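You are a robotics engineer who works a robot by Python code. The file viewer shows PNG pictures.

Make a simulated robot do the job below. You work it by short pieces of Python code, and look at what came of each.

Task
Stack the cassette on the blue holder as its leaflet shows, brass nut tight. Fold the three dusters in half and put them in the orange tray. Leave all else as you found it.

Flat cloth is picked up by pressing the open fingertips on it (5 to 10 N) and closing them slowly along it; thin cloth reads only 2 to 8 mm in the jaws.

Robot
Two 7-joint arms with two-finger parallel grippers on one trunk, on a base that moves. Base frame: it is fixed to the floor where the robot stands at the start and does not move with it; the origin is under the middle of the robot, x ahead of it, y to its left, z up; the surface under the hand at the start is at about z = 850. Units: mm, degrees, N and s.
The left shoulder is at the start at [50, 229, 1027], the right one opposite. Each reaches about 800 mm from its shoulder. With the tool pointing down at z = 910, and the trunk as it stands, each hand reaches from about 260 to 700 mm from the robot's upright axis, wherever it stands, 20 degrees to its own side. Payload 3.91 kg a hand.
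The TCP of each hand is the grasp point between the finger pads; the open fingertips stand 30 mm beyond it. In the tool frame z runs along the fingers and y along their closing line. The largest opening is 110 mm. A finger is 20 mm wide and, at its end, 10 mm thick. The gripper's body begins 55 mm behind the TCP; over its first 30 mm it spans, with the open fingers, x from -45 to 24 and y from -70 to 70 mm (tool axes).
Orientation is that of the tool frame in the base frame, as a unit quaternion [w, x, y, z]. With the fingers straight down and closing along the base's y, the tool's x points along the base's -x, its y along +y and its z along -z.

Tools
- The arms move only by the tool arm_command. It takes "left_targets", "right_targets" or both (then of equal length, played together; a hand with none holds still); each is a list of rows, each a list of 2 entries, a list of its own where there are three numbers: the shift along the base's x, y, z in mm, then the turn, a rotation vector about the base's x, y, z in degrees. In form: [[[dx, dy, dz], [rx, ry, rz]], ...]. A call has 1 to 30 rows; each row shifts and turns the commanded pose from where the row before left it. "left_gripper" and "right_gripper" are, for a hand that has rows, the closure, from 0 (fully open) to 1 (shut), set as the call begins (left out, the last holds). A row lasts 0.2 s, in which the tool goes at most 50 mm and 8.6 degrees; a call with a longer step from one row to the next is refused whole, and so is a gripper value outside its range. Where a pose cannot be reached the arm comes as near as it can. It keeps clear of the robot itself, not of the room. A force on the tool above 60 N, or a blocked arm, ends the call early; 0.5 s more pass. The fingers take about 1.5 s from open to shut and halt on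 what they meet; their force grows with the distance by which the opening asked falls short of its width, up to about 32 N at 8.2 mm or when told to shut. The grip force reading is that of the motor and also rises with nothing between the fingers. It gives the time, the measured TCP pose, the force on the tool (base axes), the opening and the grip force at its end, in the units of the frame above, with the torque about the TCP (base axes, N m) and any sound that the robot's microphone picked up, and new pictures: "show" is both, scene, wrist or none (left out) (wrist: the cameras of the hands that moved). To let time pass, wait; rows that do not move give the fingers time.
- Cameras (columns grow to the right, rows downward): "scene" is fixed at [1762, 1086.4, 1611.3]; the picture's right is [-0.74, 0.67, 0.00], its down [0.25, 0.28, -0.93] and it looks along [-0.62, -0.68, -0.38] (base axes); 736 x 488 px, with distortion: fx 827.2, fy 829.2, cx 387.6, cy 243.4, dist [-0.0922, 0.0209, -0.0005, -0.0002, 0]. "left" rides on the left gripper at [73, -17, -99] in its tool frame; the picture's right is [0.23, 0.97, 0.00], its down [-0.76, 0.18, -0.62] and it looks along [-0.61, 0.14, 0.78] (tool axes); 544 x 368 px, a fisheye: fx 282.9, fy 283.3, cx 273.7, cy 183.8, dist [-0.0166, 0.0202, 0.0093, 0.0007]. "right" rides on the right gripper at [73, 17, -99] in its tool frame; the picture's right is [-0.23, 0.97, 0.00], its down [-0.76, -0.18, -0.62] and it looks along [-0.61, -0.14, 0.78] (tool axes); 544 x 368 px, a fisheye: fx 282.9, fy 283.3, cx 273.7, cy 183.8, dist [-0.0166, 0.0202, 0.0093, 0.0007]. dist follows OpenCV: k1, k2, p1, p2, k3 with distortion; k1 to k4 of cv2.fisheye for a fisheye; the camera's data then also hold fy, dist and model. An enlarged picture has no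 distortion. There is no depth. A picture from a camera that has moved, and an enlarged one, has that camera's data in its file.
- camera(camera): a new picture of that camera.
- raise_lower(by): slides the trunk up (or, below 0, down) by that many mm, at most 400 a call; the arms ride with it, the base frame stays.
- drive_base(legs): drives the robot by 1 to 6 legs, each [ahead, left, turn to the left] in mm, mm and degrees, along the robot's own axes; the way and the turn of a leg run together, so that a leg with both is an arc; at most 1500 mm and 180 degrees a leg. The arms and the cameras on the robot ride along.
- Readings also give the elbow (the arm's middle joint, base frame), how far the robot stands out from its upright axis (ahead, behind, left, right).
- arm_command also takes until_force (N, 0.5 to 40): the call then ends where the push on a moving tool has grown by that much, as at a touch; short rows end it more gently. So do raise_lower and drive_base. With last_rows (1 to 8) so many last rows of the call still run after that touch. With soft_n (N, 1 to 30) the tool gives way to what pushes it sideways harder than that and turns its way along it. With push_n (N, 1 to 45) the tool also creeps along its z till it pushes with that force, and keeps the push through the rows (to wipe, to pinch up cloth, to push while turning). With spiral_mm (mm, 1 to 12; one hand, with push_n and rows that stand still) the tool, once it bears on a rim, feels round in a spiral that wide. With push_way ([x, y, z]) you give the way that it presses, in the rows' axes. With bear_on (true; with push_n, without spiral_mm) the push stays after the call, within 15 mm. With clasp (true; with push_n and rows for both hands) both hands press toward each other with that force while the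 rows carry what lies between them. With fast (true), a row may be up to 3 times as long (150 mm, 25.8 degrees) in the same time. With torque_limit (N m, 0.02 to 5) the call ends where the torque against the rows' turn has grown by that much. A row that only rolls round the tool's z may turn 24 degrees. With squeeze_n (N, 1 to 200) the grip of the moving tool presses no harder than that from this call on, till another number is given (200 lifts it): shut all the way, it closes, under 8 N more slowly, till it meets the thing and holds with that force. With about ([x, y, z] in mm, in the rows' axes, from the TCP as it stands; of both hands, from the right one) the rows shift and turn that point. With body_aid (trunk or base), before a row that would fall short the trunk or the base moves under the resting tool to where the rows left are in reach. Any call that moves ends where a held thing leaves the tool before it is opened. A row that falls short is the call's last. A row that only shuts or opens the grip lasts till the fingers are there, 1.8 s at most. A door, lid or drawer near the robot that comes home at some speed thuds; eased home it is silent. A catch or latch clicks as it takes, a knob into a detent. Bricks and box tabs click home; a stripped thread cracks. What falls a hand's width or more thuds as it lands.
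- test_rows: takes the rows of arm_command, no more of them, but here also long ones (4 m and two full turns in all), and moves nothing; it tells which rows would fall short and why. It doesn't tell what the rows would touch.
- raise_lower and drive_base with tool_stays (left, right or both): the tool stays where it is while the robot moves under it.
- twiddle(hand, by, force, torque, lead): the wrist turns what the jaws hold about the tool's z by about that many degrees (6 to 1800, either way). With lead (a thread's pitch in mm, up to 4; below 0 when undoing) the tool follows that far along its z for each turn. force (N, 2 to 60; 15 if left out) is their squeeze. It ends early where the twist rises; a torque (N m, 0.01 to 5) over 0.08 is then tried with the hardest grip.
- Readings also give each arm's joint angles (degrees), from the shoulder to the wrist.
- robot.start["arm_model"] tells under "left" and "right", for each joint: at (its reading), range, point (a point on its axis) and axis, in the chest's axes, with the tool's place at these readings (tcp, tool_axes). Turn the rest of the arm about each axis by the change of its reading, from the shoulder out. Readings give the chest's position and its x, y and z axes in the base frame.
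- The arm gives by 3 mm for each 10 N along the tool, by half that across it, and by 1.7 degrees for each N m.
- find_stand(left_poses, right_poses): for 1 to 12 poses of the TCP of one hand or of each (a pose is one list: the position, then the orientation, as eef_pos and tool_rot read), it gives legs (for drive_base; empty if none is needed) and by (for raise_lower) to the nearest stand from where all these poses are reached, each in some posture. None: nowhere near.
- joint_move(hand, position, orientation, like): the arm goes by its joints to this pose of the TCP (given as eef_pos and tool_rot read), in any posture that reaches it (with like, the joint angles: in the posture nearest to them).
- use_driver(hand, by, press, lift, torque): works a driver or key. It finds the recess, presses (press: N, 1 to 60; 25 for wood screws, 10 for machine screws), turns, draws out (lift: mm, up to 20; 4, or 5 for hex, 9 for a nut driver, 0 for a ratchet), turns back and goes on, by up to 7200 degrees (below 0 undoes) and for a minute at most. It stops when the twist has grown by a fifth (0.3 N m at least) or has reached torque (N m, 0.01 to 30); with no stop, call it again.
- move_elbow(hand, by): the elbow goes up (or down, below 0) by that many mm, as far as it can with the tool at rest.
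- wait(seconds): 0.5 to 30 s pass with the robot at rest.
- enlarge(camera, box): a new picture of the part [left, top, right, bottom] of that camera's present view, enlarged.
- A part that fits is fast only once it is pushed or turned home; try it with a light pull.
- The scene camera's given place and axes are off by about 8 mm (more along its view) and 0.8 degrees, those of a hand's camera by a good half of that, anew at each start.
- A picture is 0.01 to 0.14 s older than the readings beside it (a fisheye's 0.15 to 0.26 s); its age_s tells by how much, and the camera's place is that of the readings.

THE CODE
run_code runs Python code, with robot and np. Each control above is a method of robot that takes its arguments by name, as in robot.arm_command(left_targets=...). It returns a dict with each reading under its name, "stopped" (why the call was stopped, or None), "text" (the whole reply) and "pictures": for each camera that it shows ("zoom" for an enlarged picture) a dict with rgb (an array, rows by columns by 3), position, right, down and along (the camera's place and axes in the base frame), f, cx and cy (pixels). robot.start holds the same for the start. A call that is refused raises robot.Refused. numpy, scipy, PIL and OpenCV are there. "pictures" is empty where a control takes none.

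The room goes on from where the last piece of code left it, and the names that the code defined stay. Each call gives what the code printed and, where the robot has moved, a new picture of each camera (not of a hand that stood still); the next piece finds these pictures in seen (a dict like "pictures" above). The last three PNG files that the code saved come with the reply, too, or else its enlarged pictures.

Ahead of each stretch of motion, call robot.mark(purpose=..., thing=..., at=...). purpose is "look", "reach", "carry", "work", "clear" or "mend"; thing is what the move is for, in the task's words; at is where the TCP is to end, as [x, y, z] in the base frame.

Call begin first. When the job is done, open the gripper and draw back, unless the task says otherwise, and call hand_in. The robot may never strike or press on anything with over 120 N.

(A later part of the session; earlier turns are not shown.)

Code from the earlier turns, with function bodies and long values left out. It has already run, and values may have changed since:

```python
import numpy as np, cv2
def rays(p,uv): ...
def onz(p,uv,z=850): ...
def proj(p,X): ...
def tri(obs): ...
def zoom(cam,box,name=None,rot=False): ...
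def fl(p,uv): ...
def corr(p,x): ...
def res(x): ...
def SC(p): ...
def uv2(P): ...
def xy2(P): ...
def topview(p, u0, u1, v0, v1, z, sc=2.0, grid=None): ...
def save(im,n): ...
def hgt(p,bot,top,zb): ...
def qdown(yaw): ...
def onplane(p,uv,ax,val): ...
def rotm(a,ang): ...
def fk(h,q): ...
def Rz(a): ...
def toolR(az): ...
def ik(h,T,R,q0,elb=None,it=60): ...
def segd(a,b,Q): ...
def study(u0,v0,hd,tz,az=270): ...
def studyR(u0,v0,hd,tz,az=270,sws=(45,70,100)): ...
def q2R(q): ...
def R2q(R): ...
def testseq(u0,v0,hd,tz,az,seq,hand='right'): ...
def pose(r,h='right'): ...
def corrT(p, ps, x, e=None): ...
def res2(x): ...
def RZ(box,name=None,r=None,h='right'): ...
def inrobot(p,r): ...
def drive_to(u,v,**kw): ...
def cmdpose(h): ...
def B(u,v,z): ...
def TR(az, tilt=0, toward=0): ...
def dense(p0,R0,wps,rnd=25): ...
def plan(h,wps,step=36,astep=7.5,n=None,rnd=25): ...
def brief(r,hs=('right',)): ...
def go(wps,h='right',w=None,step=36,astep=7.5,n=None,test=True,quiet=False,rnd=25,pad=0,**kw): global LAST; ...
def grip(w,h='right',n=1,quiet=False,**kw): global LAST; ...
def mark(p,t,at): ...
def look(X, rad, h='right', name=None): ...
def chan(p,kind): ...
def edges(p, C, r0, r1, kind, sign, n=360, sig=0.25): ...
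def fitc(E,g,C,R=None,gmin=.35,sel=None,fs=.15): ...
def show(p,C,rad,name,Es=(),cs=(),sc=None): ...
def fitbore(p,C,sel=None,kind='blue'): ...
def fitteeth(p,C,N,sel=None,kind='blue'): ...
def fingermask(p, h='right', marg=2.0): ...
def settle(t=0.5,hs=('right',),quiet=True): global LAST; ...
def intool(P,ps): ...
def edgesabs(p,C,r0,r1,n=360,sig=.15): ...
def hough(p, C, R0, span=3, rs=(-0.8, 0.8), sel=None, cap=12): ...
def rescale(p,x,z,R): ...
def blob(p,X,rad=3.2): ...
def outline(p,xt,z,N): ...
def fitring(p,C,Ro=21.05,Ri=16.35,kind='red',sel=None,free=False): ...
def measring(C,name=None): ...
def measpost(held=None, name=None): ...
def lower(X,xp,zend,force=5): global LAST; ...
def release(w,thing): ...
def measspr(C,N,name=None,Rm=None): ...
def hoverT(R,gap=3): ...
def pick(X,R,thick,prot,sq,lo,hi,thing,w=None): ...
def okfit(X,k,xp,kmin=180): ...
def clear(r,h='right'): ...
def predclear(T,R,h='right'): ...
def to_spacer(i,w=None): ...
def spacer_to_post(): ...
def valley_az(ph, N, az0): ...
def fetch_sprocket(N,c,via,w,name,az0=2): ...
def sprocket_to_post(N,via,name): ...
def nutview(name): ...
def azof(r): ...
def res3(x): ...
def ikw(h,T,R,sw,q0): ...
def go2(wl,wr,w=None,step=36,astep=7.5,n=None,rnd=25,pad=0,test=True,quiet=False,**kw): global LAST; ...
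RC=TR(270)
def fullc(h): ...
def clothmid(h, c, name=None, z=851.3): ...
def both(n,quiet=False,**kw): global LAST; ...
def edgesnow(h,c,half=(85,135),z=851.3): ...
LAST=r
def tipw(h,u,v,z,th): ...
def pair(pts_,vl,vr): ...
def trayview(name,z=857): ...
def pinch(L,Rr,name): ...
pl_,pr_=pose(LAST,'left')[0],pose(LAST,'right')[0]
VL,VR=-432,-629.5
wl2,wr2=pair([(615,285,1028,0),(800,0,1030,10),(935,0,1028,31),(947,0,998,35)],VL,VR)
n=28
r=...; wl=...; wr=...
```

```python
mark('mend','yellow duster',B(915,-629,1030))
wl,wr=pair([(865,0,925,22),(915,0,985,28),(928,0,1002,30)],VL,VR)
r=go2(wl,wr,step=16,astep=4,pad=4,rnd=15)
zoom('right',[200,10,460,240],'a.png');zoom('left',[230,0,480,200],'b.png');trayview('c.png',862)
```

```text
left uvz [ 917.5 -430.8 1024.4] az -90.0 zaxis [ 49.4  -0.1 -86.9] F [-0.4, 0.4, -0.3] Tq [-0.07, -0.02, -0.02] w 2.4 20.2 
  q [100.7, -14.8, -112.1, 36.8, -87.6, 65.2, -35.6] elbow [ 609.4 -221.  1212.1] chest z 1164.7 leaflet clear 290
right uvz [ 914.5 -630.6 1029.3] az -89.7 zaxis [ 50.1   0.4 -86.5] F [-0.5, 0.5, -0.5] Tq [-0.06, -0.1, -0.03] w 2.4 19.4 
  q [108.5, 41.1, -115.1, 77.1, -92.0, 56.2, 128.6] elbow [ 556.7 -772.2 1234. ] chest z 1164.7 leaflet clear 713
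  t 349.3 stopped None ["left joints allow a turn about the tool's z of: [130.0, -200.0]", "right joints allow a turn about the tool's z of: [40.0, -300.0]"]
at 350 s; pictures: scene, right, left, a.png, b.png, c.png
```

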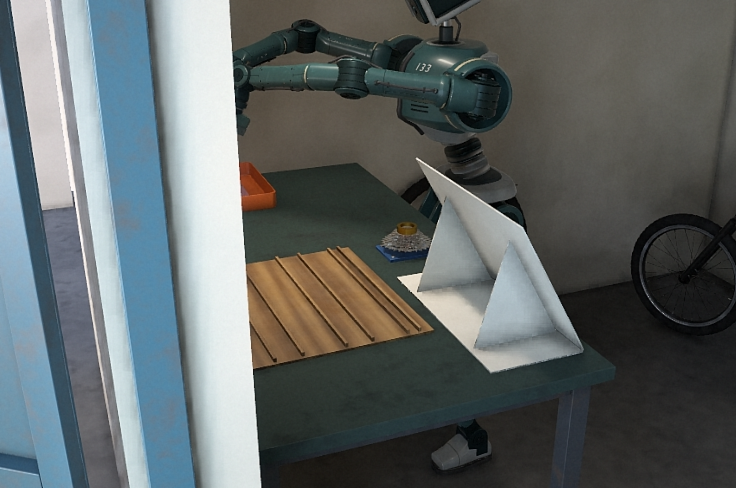

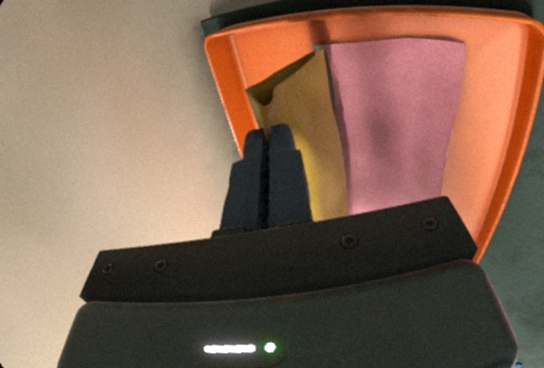

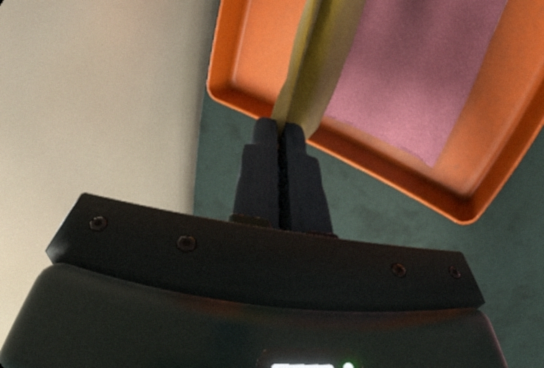

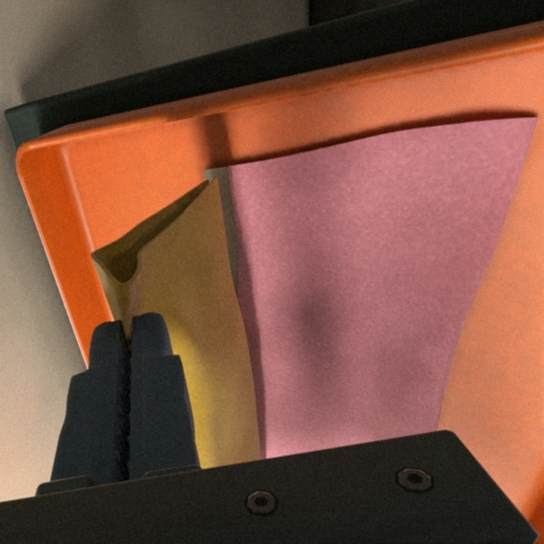

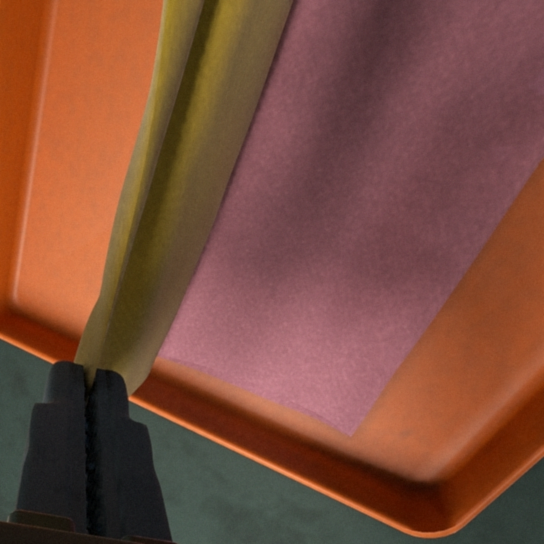

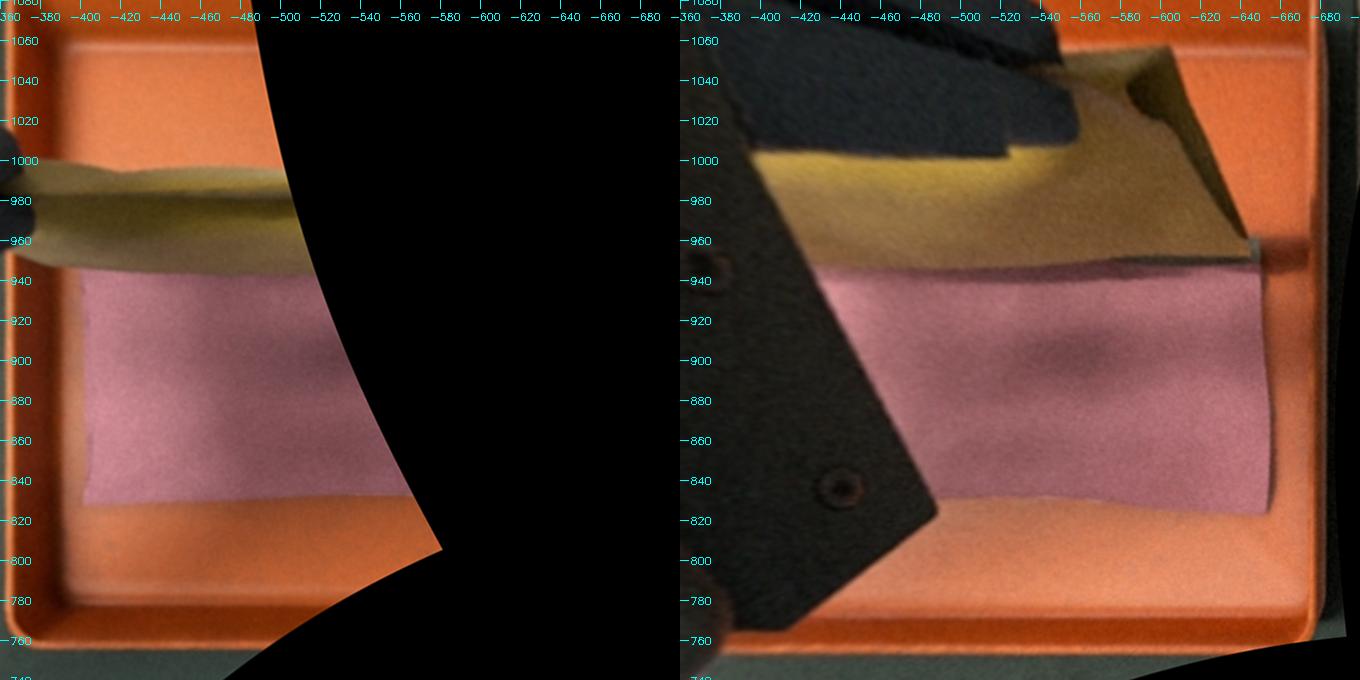

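```python
mark('mend','yellow duster',B(805,-629,905))
wl,wr=pair([(942,0,990,32),(926,0,969,31),(896,0,957,27)],VL,VR)
r=go2(wl,wr,step=9,astep=3,pad=2,rnd=8,quiet=True)
zoom('right',[200,10,460,240],'a.png');zoom('left',[200,0,450,200],'b.png');trayview('c.png',862)
```

```text
at 353 s; pictures: scene, right, left, a.png, b.png, c.png
```

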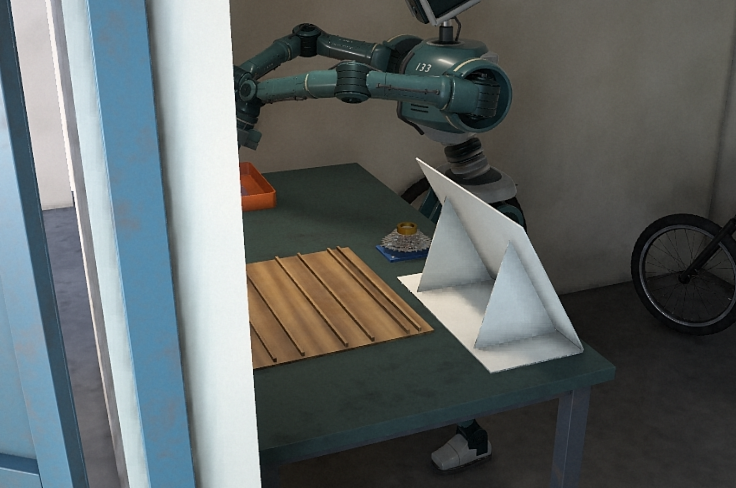

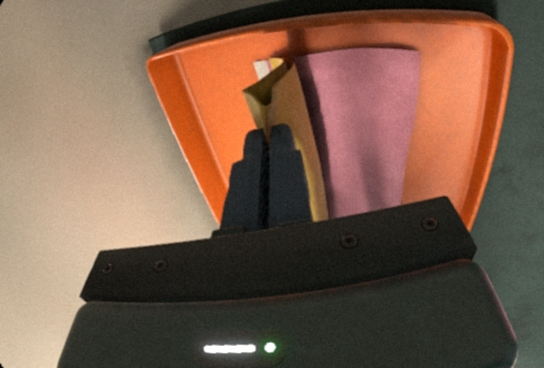

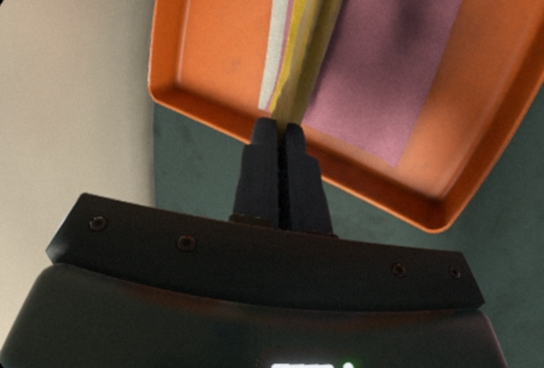

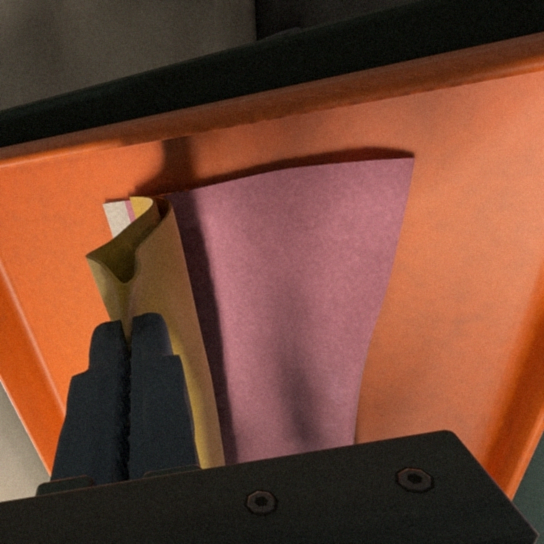

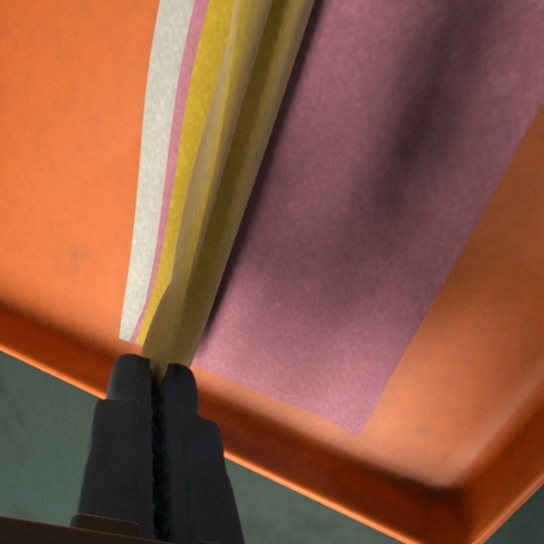

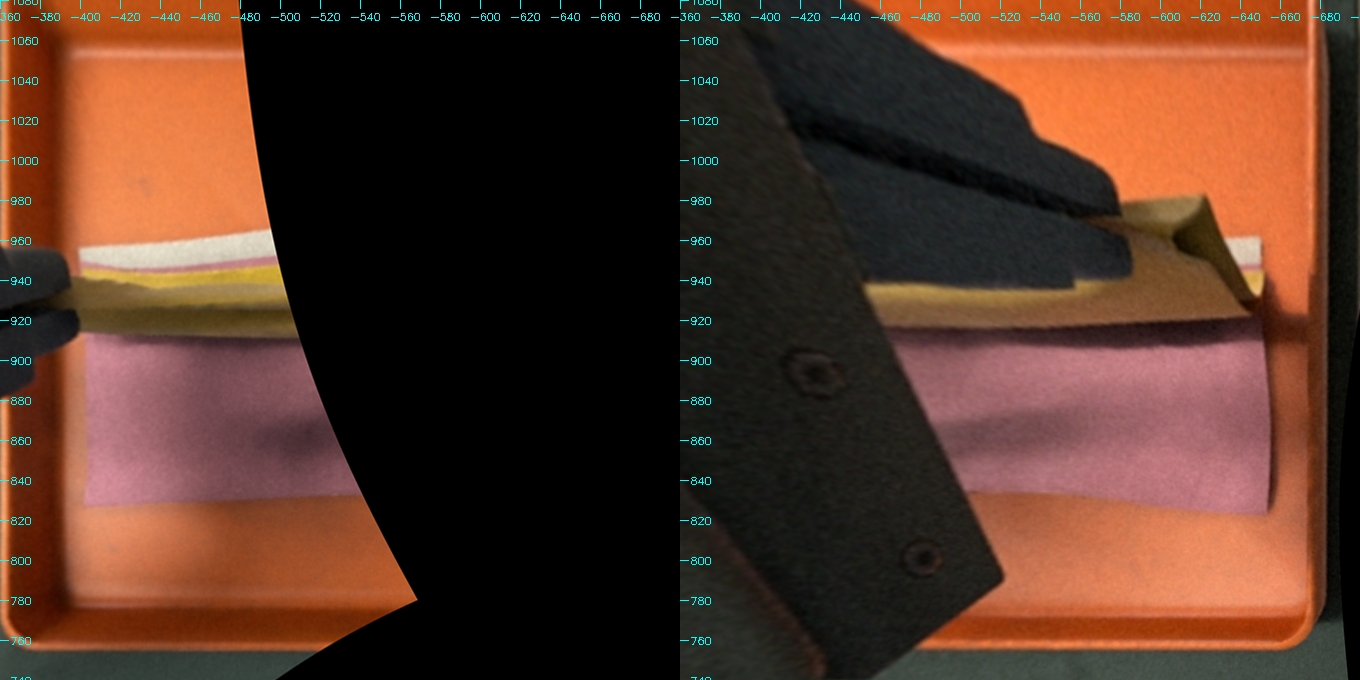

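```python
wl,wr=pair([(858,0,920,22),(824,0,876,16)],VL,VR)
r=go2(wl,wr,step=11,astep=3,pad=2,rnd=15)
zoom('right',[105,70,300,250],'a.png');zoom('left',[100,0,350,160],'b.png');trayview('c.png',864)
```

```text
left uvz [ 820.2 -430.7  900.8] az -89.8 zaxis [ 27.3  -0.4 -96.2] F [-0.3, 0.1, -0.2] Tq [-0.07, -0.06, 0.01] w 2.4 19.7 
  q [94.2, -8.1, -115.2, 59.3, -88.0, 63.7, -20.6] elbow [ 622.5 -184.1 1179. ] chest z 1165.0 leaflet clear 262
right uvz [ 817.1 -630.1  906.2] az -89.8 zaxis [ 27.7   0.2 -96.1] F [-0.1, 0.6, -0.5] Tq [-0.06, -0.09, -0.02] w 2.4 19.9 
  q [101.5, 47.5, -120.6, 91.8, -94.8, 56.2, 136.7] elbow [ 540.9 -799.2 1198.9] chest z 1165.0 leaflet clear 713
  t 355.5 stopped None ["left joints allow a turn about the tool's z of: [150.0, -190.0]", "right joints allow a turn about the tool's z of: [30.0, -310.0]"]
at 356 s; pictures: scene, right, left, a.png, b.png, c.png
```

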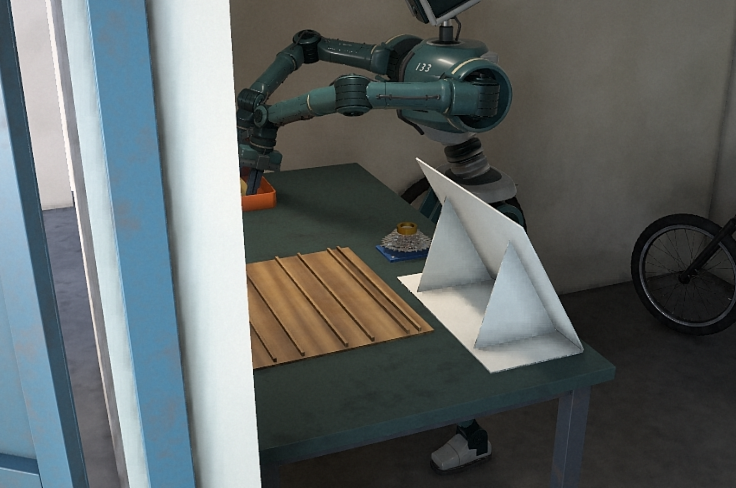

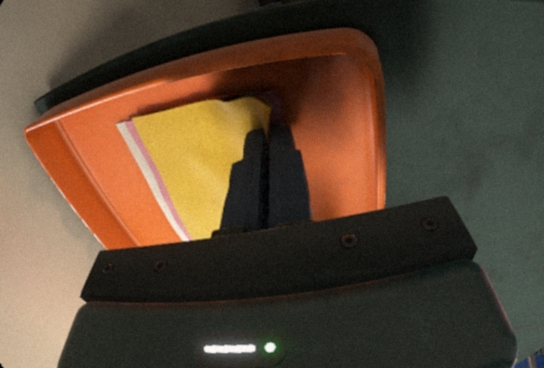

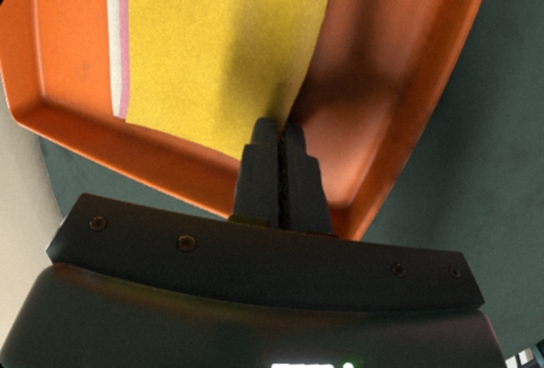

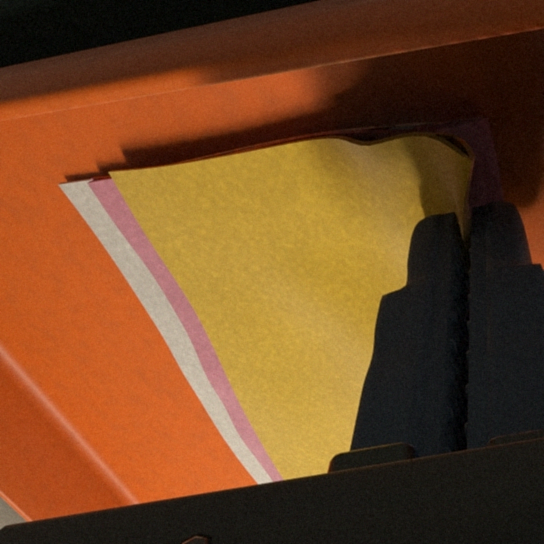

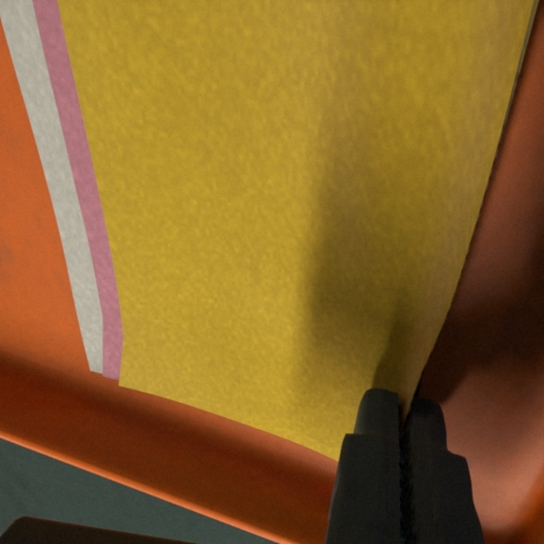

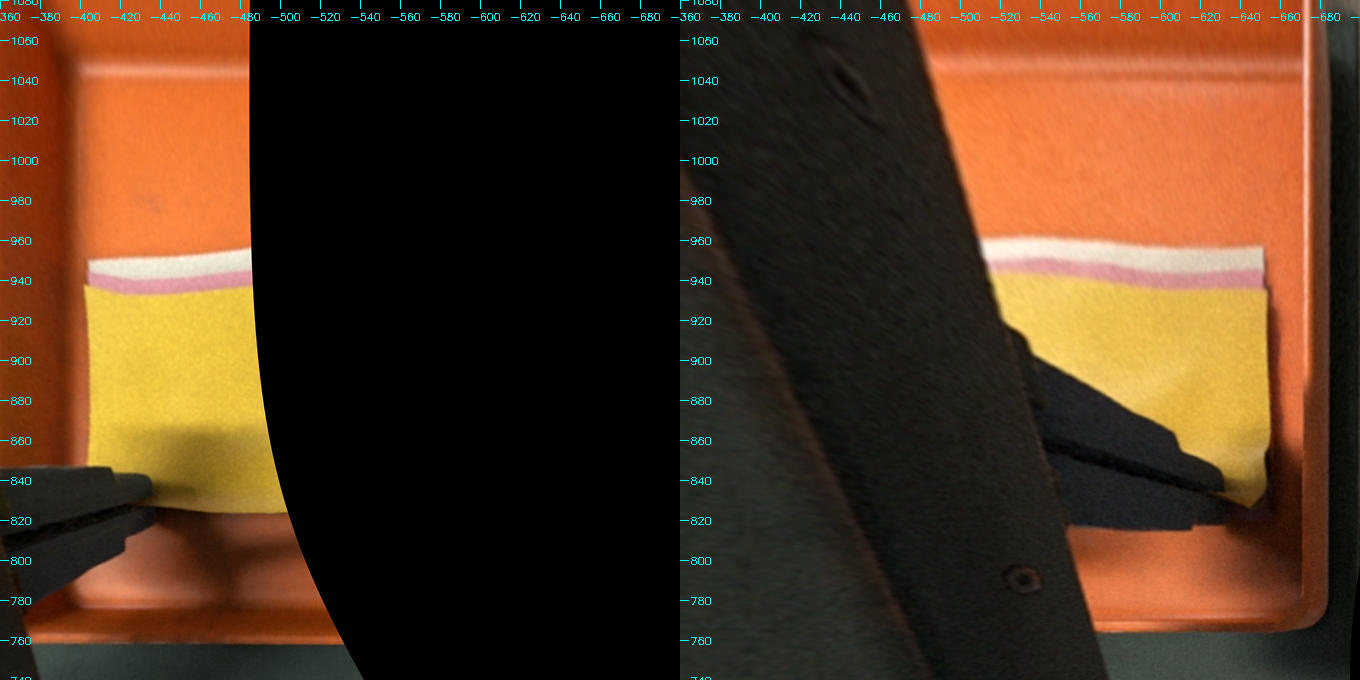

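```python
mark('clear','yellow duster',B(770,-630,1020))
r=both(1,left_gripper=1-22/110,right_gripper=1-22/110,quiet=True)
wl,wr=pair([(811,0,885,16),(803,0,925,12),(775,0,990,8)],VL,VR)
r=go2(wl,wr,step=20,astep=4,pad=3,rnd=12)
trayview('a.png',864);zoom('right',[70,10,300,230],'b.png');zoom('scene',[228,150,298,215],'c.png')
```

```text
left uvz [ 773.9 -432.  1019.5] az -89.7 zaxis [ 14.1   0.4 -99. ] F [-0.3, 0.5, -0.1] Tq [-0.07, -0.04, 0.01] w 22.4 0.1 
  q [106.8, -4.4, -106.6, 67.3, -75.2, 77.9, -21.2] elbow [ 613.8 -166.2 1247.9] chest z 1165.1 leaflet clear 264
right uvz [ 771.8 -629.9 1023.9] az -90.2 zaxis [ 14.    0.2 -99. ] F [-0.3, 0.6, -0.4] Tq [-0.1, -0.06, -0.02] w 22.4 0.0 
  q [115.8, 51.9, -116.5, 98.2, -80.8, 76.4, 133.0] elbow [ 510.4 -814.7 1246.1] chest z 1165.1 leaflet clear 713
  t 358.6 stopped None ["left joints allow a turn about the tool's z of: [150.0, -200.0]", "right joints allow a turn about the tool's z of: [40.0, -300.0]"]
at 359 s; pictures: scene, right, left, a.png, b.png, c.png
```

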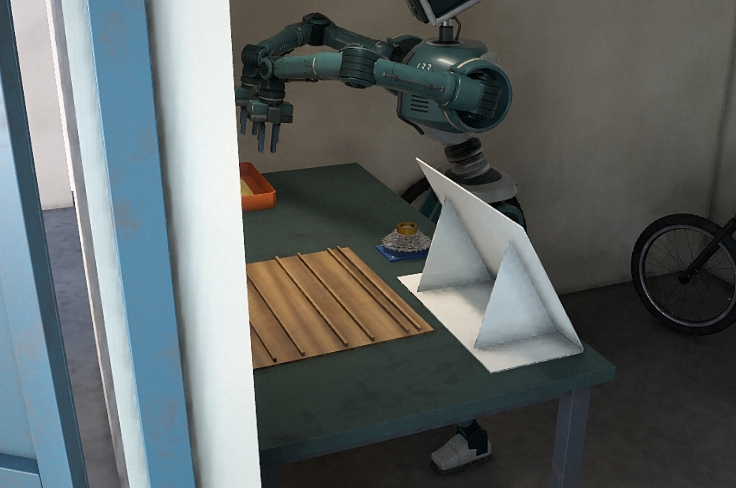

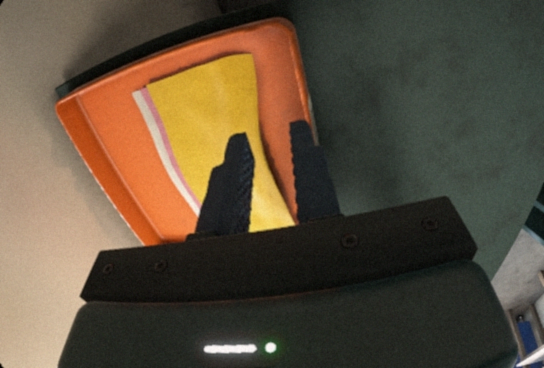

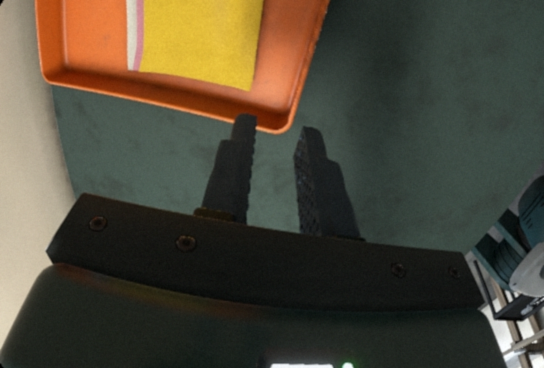

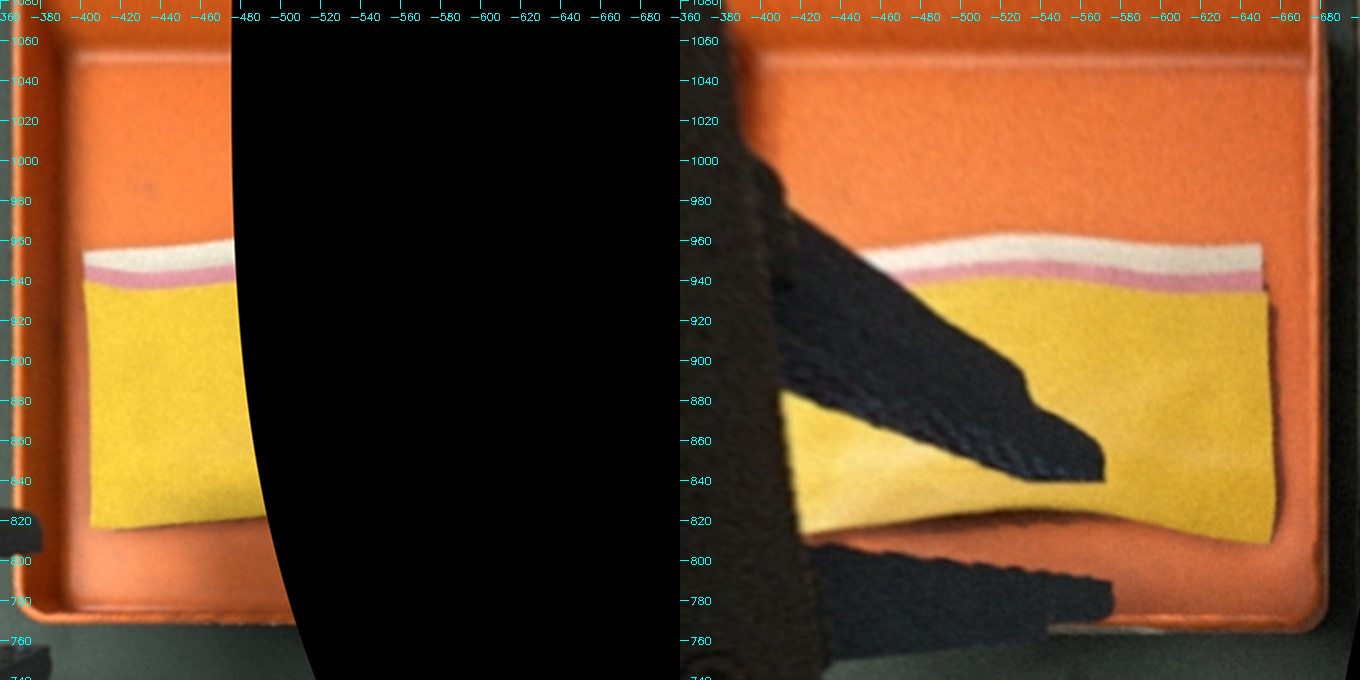

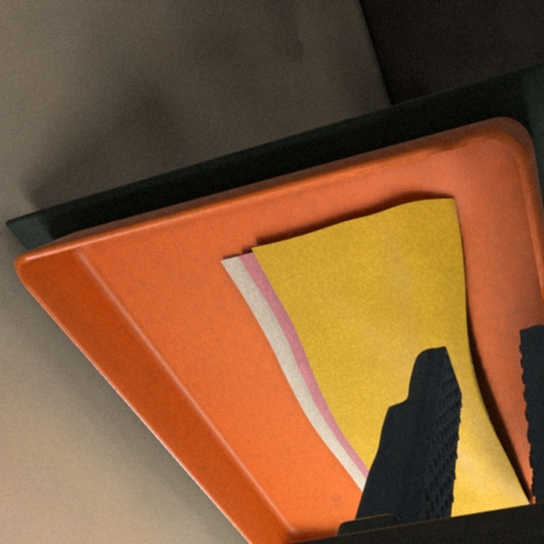

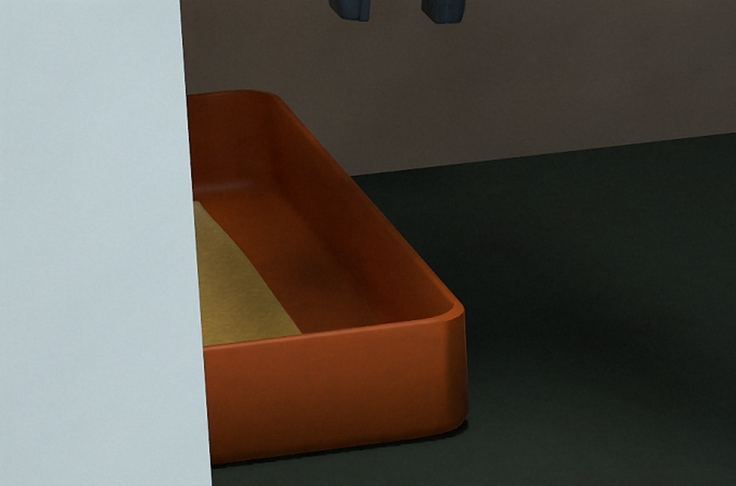

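```python
mark('clear','dusters',B(660,-630,1060))
r=go2([(B(655,-390,1060),RC)],[(B(660,-630,1060),RC)],w=110,step=24,pad=3)
now=robot.camera(camera='scene')['pictures']['scene']['rgb'];st=robot.start['pictures']['scene']['rgb']
a=cv2.resize(st[140:390,230:620],None,fx=2,fy=2,interpolation=cv2.INTER_CUBIC);b=cv2.resize(now[140:390,230:620],None,fx=2,fy=2,interpolation=cv2.INTER_CUBIC)
save(np.hstack([a,b]),'a.png');zoom('scene',[374,212,440,262],'b.png');zoom('right',[20,30,220,230],'c.png')
```

```text
left uvz [ 654.4 -390.2 1060.7] az -89.8 zaxis [   0.2    0.6 -100. ] F [-0.3, 0.2, 0.0] Tq [-0.04, -0.04, 0.0] w 109.6 0.0 
  q [113.9, 8.4, -100.5, 96.2, -67.1, 81.7, -6.3] elbow [ 601.9  -98.  1288. ] chest z 1165.9 leaflet clear 231
right uvz [ 659.4 -630.3 1059.9] az -90.0 zaxis [   0.1    0.2 -100. ] F [-0.2, 0.4, -0.1] Tq [-0.08, -0.03, -0.01] w 109.6 0.1 
  q [124.9, 63.1, -115.0, 117.1, -73.5, 89.1, 140.7] elbow [ 454.4 -850.9 1247.8] chest z 1165.9 leaflet clear 713
  t 360.9 stopped None ["left joints allow a turn about the tool's z of: [170.0, -220.0]", "right joints allow a turn about the tool's z of: [30.0, -310.0]"]
at 361 s; pictures: scene, right, left, a.png, b.png, c.png
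```

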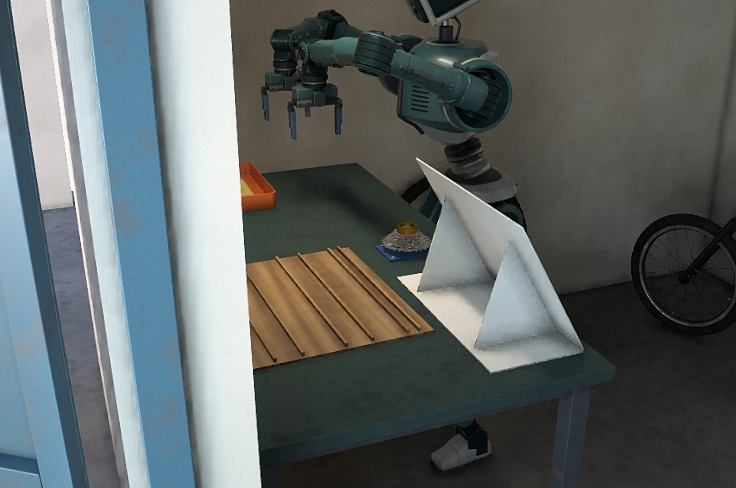

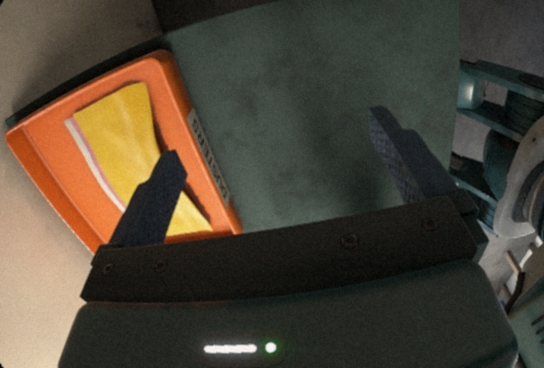

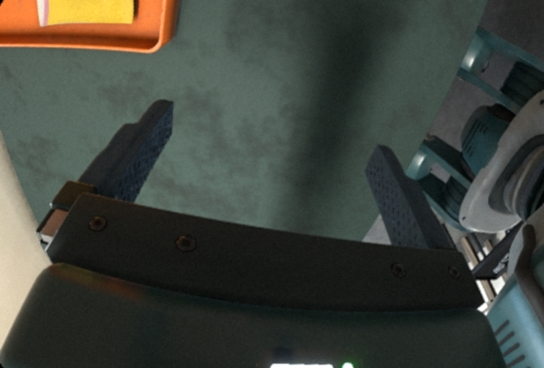

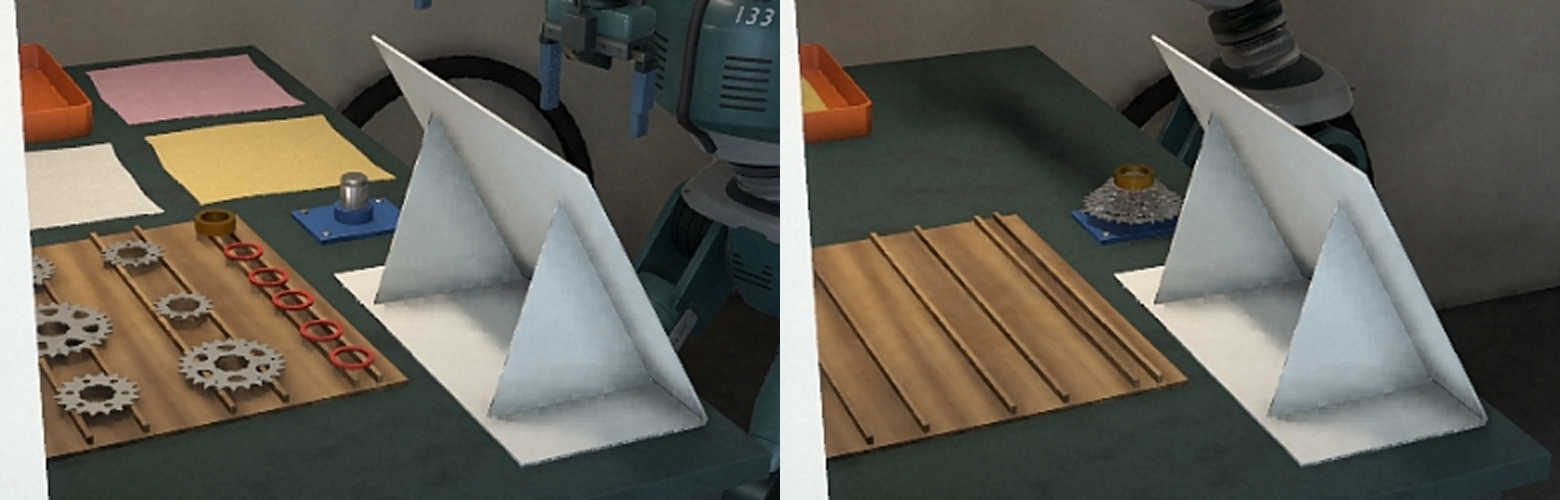

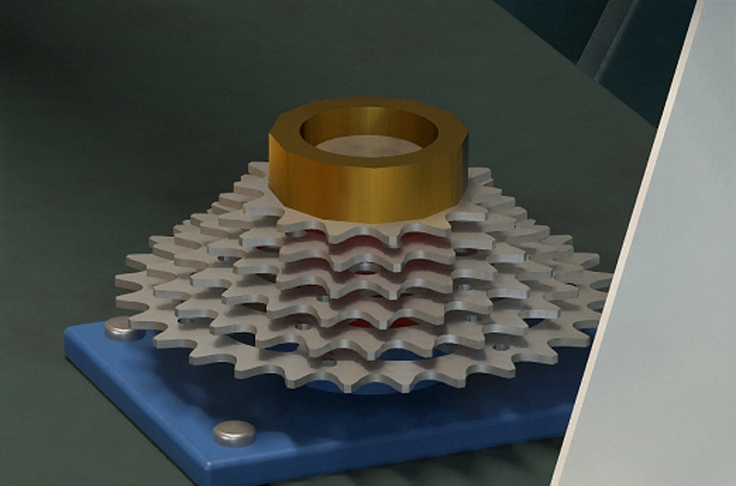

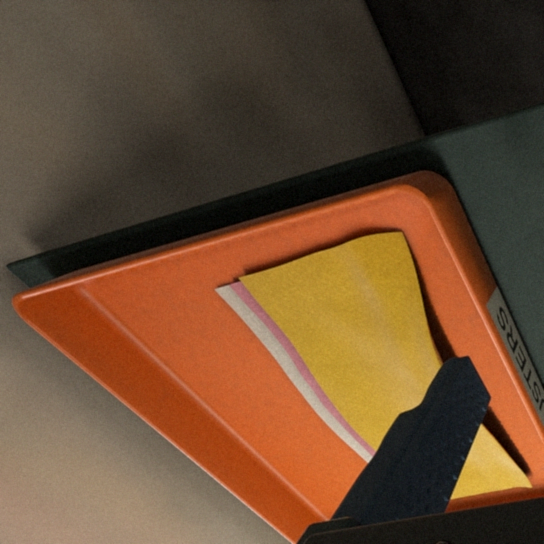

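Request:
hand_in()

```text
Handed in.
```

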